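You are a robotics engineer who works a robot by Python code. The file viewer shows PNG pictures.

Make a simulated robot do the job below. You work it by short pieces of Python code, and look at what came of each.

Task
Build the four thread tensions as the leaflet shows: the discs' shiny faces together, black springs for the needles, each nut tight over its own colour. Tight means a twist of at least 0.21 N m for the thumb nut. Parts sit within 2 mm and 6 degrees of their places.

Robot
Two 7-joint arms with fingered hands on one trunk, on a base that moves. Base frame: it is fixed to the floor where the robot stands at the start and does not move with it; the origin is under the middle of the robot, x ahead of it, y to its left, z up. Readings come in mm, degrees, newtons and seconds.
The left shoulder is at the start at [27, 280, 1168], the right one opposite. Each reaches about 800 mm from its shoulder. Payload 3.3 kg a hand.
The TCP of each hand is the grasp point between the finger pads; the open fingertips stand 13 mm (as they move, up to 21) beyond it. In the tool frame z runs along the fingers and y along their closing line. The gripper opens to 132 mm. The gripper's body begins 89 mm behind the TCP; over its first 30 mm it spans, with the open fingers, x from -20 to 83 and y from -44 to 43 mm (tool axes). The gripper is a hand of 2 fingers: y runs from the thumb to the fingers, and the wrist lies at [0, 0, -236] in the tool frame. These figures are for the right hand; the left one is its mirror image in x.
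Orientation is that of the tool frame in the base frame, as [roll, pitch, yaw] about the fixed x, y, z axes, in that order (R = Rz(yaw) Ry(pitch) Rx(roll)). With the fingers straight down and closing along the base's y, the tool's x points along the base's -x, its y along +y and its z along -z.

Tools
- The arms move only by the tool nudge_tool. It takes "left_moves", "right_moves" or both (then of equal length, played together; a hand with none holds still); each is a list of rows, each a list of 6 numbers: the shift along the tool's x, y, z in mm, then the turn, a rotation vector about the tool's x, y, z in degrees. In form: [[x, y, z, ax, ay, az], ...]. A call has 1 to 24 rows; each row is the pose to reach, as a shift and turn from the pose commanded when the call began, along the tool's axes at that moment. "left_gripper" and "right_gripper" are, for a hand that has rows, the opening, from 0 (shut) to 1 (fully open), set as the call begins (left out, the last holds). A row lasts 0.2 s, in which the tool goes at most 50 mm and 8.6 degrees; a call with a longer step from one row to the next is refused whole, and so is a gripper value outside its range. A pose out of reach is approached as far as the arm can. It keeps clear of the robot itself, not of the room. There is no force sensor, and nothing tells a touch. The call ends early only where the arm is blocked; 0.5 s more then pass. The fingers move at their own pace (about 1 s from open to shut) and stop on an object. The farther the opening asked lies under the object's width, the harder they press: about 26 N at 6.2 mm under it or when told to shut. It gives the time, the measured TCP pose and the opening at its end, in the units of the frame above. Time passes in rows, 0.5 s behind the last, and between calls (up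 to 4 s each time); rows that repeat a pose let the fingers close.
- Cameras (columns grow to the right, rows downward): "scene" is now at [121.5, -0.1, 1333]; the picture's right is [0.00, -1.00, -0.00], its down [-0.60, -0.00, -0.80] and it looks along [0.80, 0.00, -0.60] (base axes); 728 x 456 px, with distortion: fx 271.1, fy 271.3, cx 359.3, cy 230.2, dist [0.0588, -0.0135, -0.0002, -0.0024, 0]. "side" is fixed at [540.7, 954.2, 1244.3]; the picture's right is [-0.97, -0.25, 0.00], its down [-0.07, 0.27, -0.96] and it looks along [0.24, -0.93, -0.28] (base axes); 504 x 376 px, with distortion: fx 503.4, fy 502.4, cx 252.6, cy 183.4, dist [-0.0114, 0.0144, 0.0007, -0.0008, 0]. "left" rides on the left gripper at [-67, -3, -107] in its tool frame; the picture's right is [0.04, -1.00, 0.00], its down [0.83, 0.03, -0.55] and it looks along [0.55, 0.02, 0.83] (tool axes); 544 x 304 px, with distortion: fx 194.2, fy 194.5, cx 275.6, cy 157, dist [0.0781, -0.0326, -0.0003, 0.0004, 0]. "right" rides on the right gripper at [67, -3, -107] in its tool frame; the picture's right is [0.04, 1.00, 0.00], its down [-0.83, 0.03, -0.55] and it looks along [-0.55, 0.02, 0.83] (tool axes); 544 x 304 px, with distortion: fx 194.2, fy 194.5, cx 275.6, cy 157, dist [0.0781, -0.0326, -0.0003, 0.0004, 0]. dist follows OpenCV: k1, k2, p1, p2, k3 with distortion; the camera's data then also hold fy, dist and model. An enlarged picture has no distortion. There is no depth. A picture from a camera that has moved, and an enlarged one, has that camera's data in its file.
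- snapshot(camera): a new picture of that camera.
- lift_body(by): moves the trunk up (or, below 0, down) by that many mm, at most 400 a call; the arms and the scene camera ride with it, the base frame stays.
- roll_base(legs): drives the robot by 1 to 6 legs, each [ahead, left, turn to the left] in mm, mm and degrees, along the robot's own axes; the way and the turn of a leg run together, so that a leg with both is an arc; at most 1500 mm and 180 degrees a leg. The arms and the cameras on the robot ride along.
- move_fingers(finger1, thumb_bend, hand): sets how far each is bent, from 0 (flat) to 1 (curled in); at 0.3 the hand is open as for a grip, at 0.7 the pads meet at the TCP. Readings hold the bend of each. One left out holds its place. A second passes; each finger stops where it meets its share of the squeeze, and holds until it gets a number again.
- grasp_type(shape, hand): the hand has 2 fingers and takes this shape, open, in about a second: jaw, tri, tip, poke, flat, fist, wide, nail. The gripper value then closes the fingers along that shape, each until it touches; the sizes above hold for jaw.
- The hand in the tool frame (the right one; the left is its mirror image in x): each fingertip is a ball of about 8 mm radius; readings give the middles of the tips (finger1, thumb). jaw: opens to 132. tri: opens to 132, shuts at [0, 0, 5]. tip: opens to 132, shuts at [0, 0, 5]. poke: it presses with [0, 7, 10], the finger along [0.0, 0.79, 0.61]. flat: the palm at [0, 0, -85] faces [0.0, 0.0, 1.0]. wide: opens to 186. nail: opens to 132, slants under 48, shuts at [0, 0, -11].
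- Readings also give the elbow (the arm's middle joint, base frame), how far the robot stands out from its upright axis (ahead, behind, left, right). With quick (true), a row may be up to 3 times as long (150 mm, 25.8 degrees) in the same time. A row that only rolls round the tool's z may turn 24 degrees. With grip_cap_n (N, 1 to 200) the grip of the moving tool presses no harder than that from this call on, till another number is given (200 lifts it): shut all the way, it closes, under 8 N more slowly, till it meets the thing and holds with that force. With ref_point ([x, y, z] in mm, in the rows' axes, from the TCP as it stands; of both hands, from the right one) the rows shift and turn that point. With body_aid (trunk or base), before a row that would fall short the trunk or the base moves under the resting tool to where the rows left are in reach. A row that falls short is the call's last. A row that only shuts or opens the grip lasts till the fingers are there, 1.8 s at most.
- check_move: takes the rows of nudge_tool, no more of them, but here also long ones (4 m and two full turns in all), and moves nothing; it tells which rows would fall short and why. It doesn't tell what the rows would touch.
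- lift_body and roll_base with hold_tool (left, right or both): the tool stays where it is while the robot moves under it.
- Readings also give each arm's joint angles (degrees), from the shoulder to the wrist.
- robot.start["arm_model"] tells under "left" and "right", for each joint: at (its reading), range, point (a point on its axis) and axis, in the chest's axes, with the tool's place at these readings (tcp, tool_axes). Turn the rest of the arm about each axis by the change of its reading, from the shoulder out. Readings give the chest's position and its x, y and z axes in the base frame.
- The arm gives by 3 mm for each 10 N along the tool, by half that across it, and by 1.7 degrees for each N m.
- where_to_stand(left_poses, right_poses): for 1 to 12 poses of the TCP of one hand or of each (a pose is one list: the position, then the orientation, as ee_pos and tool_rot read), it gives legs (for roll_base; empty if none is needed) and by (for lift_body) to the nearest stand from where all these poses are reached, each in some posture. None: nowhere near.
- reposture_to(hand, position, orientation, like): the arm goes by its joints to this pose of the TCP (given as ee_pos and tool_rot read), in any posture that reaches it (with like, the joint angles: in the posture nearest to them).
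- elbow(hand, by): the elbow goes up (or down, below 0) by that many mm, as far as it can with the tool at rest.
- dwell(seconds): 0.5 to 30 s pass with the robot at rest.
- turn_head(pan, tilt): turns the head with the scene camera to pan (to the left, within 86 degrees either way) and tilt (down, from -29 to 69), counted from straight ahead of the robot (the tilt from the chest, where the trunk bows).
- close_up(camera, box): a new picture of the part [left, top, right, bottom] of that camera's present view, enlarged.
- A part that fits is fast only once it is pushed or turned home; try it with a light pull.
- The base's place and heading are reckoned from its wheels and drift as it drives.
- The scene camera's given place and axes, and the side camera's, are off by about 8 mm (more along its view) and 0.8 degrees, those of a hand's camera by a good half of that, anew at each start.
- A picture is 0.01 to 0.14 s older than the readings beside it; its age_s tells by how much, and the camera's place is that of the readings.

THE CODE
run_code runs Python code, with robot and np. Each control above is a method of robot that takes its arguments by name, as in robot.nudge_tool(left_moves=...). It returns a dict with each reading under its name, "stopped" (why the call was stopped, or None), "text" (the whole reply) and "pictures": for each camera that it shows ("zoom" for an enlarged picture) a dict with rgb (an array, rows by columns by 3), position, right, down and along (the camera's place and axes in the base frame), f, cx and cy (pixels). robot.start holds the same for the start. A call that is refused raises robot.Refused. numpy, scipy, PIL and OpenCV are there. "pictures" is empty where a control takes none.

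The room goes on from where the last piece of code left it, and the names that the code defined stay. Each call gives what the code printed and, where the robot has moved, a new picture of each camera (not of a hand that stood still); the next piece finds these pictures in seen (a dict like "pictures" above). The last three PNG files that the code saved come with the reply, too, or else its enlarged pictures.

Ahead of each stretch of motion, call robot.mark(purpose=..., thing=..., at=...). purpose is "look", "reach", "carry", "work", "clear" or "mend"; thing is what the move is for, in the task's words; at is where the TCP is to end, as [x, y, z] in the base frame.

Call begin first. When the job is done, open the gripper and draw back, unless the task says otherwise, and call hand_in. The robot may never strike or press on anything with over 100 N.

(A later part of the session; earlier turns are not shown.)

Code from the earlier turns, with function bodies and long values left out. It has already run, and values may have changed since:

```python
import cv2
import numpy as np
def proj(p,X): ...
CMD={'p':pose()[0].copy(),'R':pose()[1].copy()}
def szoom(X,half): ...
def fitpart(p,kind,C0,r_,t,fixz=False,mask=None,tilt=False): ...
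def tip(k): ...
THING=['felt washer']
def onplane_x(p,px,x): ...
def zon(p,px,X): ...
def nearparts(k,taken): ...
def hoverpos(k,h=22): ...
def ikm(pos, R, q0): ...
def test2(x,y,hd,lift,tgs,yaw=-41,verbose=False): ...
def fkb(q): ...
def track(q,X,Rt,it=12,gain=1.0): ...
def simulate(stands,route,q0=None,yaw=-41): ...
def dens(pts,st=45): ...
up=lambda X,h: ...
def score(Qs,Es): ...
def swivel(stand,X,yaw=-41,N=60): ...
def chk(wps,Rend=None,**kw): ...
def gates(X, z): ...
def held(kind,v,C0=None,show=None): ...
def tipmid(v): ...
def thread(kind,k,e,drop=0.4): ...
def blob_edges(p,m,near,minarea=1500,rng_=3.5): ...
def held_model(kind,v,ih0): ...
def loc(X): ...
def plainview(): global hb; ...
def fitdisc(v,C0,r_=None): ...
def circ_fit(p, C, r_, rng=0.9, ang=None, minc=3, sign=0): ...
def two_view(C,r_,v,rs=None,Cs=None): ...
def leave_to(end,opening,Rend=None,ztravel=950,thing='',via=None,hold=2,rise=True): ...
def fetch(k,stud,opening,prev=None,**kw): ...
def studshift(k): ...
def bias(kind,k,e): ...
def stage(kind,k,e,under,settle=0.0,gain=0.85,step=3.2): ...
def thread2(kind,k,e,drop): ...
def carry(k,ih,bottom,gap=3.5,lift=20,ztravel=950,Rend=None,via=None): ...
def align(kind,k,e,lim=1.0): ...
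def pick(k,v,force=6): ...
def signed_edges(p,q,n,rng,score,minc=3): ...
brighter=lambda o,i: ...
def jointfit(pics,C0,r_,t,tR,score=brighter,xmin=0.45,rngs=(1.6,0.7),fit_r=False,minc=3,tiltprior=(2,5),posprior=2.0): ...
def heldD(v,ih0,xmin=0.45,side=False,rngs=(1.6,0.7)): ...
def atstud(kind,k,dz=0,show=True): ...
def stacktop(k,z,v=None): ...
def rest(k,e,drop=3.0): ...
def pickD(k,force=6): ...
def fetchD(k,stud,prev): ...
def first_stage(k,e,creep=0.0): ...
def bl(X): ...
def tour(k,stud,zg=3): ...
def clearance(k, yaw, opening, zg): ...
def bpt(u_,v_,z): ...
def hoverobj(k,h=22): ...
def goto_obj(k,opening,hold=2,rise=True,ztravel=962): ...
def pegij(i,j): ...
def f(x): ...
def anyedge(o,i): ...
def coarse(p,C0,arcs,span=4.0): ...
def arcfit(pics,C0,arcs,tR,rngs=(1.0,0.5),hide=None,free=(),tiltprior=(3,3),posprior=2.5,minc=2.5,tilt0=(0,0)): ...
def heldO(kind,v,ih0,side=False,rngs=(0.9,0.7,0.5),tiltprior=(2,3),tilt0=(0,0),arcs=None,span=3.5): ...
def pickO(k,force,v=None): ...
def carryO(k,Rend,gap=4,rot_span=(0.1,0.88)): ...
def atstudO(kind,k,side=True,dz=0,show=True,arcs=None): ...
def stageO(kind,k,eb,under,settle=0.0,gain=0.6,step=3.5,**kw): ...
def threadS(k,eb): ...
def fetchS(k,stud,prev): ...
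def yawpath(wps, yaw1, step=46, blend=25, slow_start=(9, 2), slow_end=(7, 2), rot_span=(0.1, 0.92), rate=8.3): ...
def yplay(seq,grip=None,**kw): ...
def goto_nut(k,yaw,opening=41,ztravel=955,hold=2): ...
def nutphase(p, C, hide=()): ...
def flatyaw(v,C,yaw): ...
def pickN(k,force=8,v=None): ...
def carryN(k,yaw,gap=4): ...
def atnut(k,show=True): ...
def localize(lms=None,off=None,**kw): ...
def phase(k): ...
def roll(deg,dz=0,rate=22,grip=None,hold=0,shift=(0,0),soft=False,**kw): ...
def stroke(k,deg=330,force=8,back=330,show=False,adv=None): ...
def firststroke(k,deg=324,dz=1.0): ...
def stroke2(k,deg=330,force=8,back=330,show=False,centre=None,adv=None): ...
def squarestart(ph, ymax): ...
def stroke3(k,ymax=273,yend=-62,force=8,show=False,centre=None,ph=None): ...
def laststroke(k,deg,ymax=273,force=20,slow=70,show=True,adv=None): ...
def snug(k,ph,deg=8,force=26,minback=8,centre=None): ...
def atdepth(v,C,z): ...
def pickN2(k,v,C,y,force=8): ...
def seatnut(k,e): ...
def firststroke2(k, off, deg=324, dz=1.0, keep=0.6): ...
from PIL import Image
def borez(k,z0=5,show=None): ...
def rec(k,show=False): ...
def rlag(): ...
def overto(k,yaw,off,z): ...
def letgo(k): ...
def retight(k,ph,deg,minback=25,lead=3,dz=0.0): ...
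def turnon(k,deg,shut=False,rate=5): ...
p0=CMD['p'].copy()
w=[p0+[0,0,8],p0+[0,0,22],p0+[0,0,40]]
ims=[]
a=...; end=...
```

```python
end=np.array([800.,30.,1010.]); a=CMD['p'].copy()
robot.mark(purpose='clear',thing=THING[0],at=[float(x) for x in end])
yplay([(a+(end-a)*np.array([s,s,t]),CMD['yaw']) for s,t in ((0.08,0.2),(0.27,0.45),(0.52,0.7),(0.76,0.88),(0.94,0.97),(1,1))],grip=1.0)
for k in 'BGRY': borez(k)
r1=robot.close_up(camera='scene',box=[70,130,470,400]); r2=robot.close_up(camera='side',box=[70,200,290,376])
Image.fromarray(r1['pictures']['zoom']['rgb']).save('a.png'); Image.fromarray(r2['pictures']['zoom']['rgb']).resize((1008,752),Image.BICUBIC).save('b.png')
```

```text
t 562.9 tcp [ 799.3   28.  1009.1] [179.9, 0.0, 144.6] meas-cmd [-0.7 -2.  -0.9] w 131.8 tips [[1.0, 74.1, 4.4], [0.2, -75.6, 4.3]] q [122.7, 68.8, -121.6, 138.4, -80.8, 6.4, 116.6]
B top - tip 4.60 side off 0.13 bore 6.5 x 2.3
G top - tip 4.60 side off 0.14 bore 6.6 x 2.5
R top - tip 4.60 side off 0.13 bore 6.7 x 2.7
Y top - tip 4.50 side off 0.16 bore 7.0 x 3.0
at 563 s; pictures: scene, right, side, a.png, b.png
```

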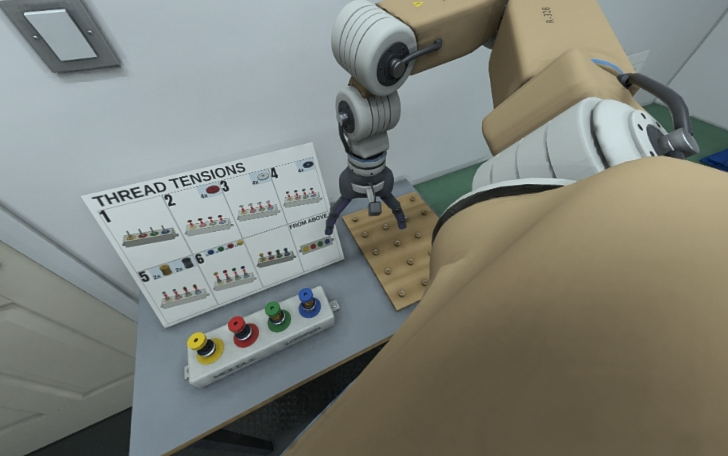

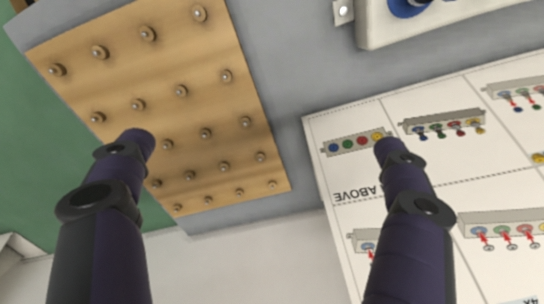

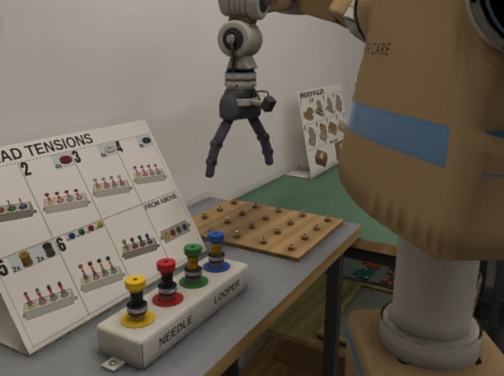

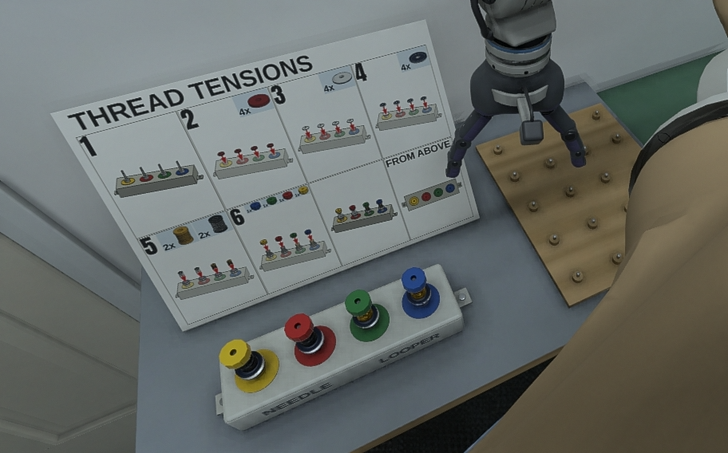

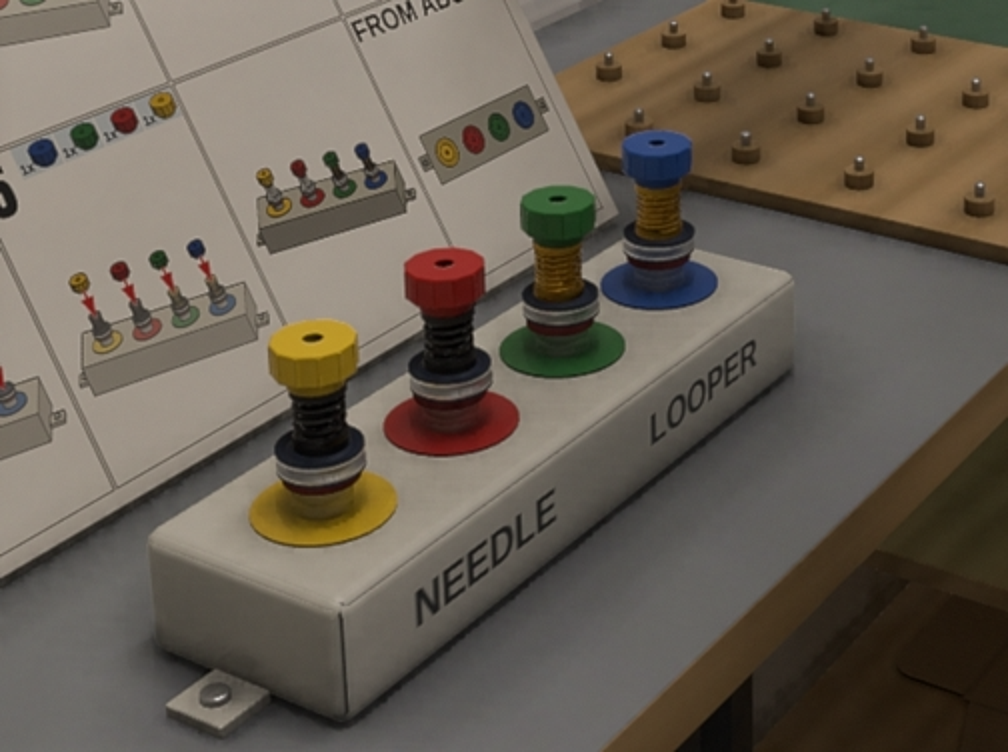

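Request:
hand_in()

```text
Handed in.
```

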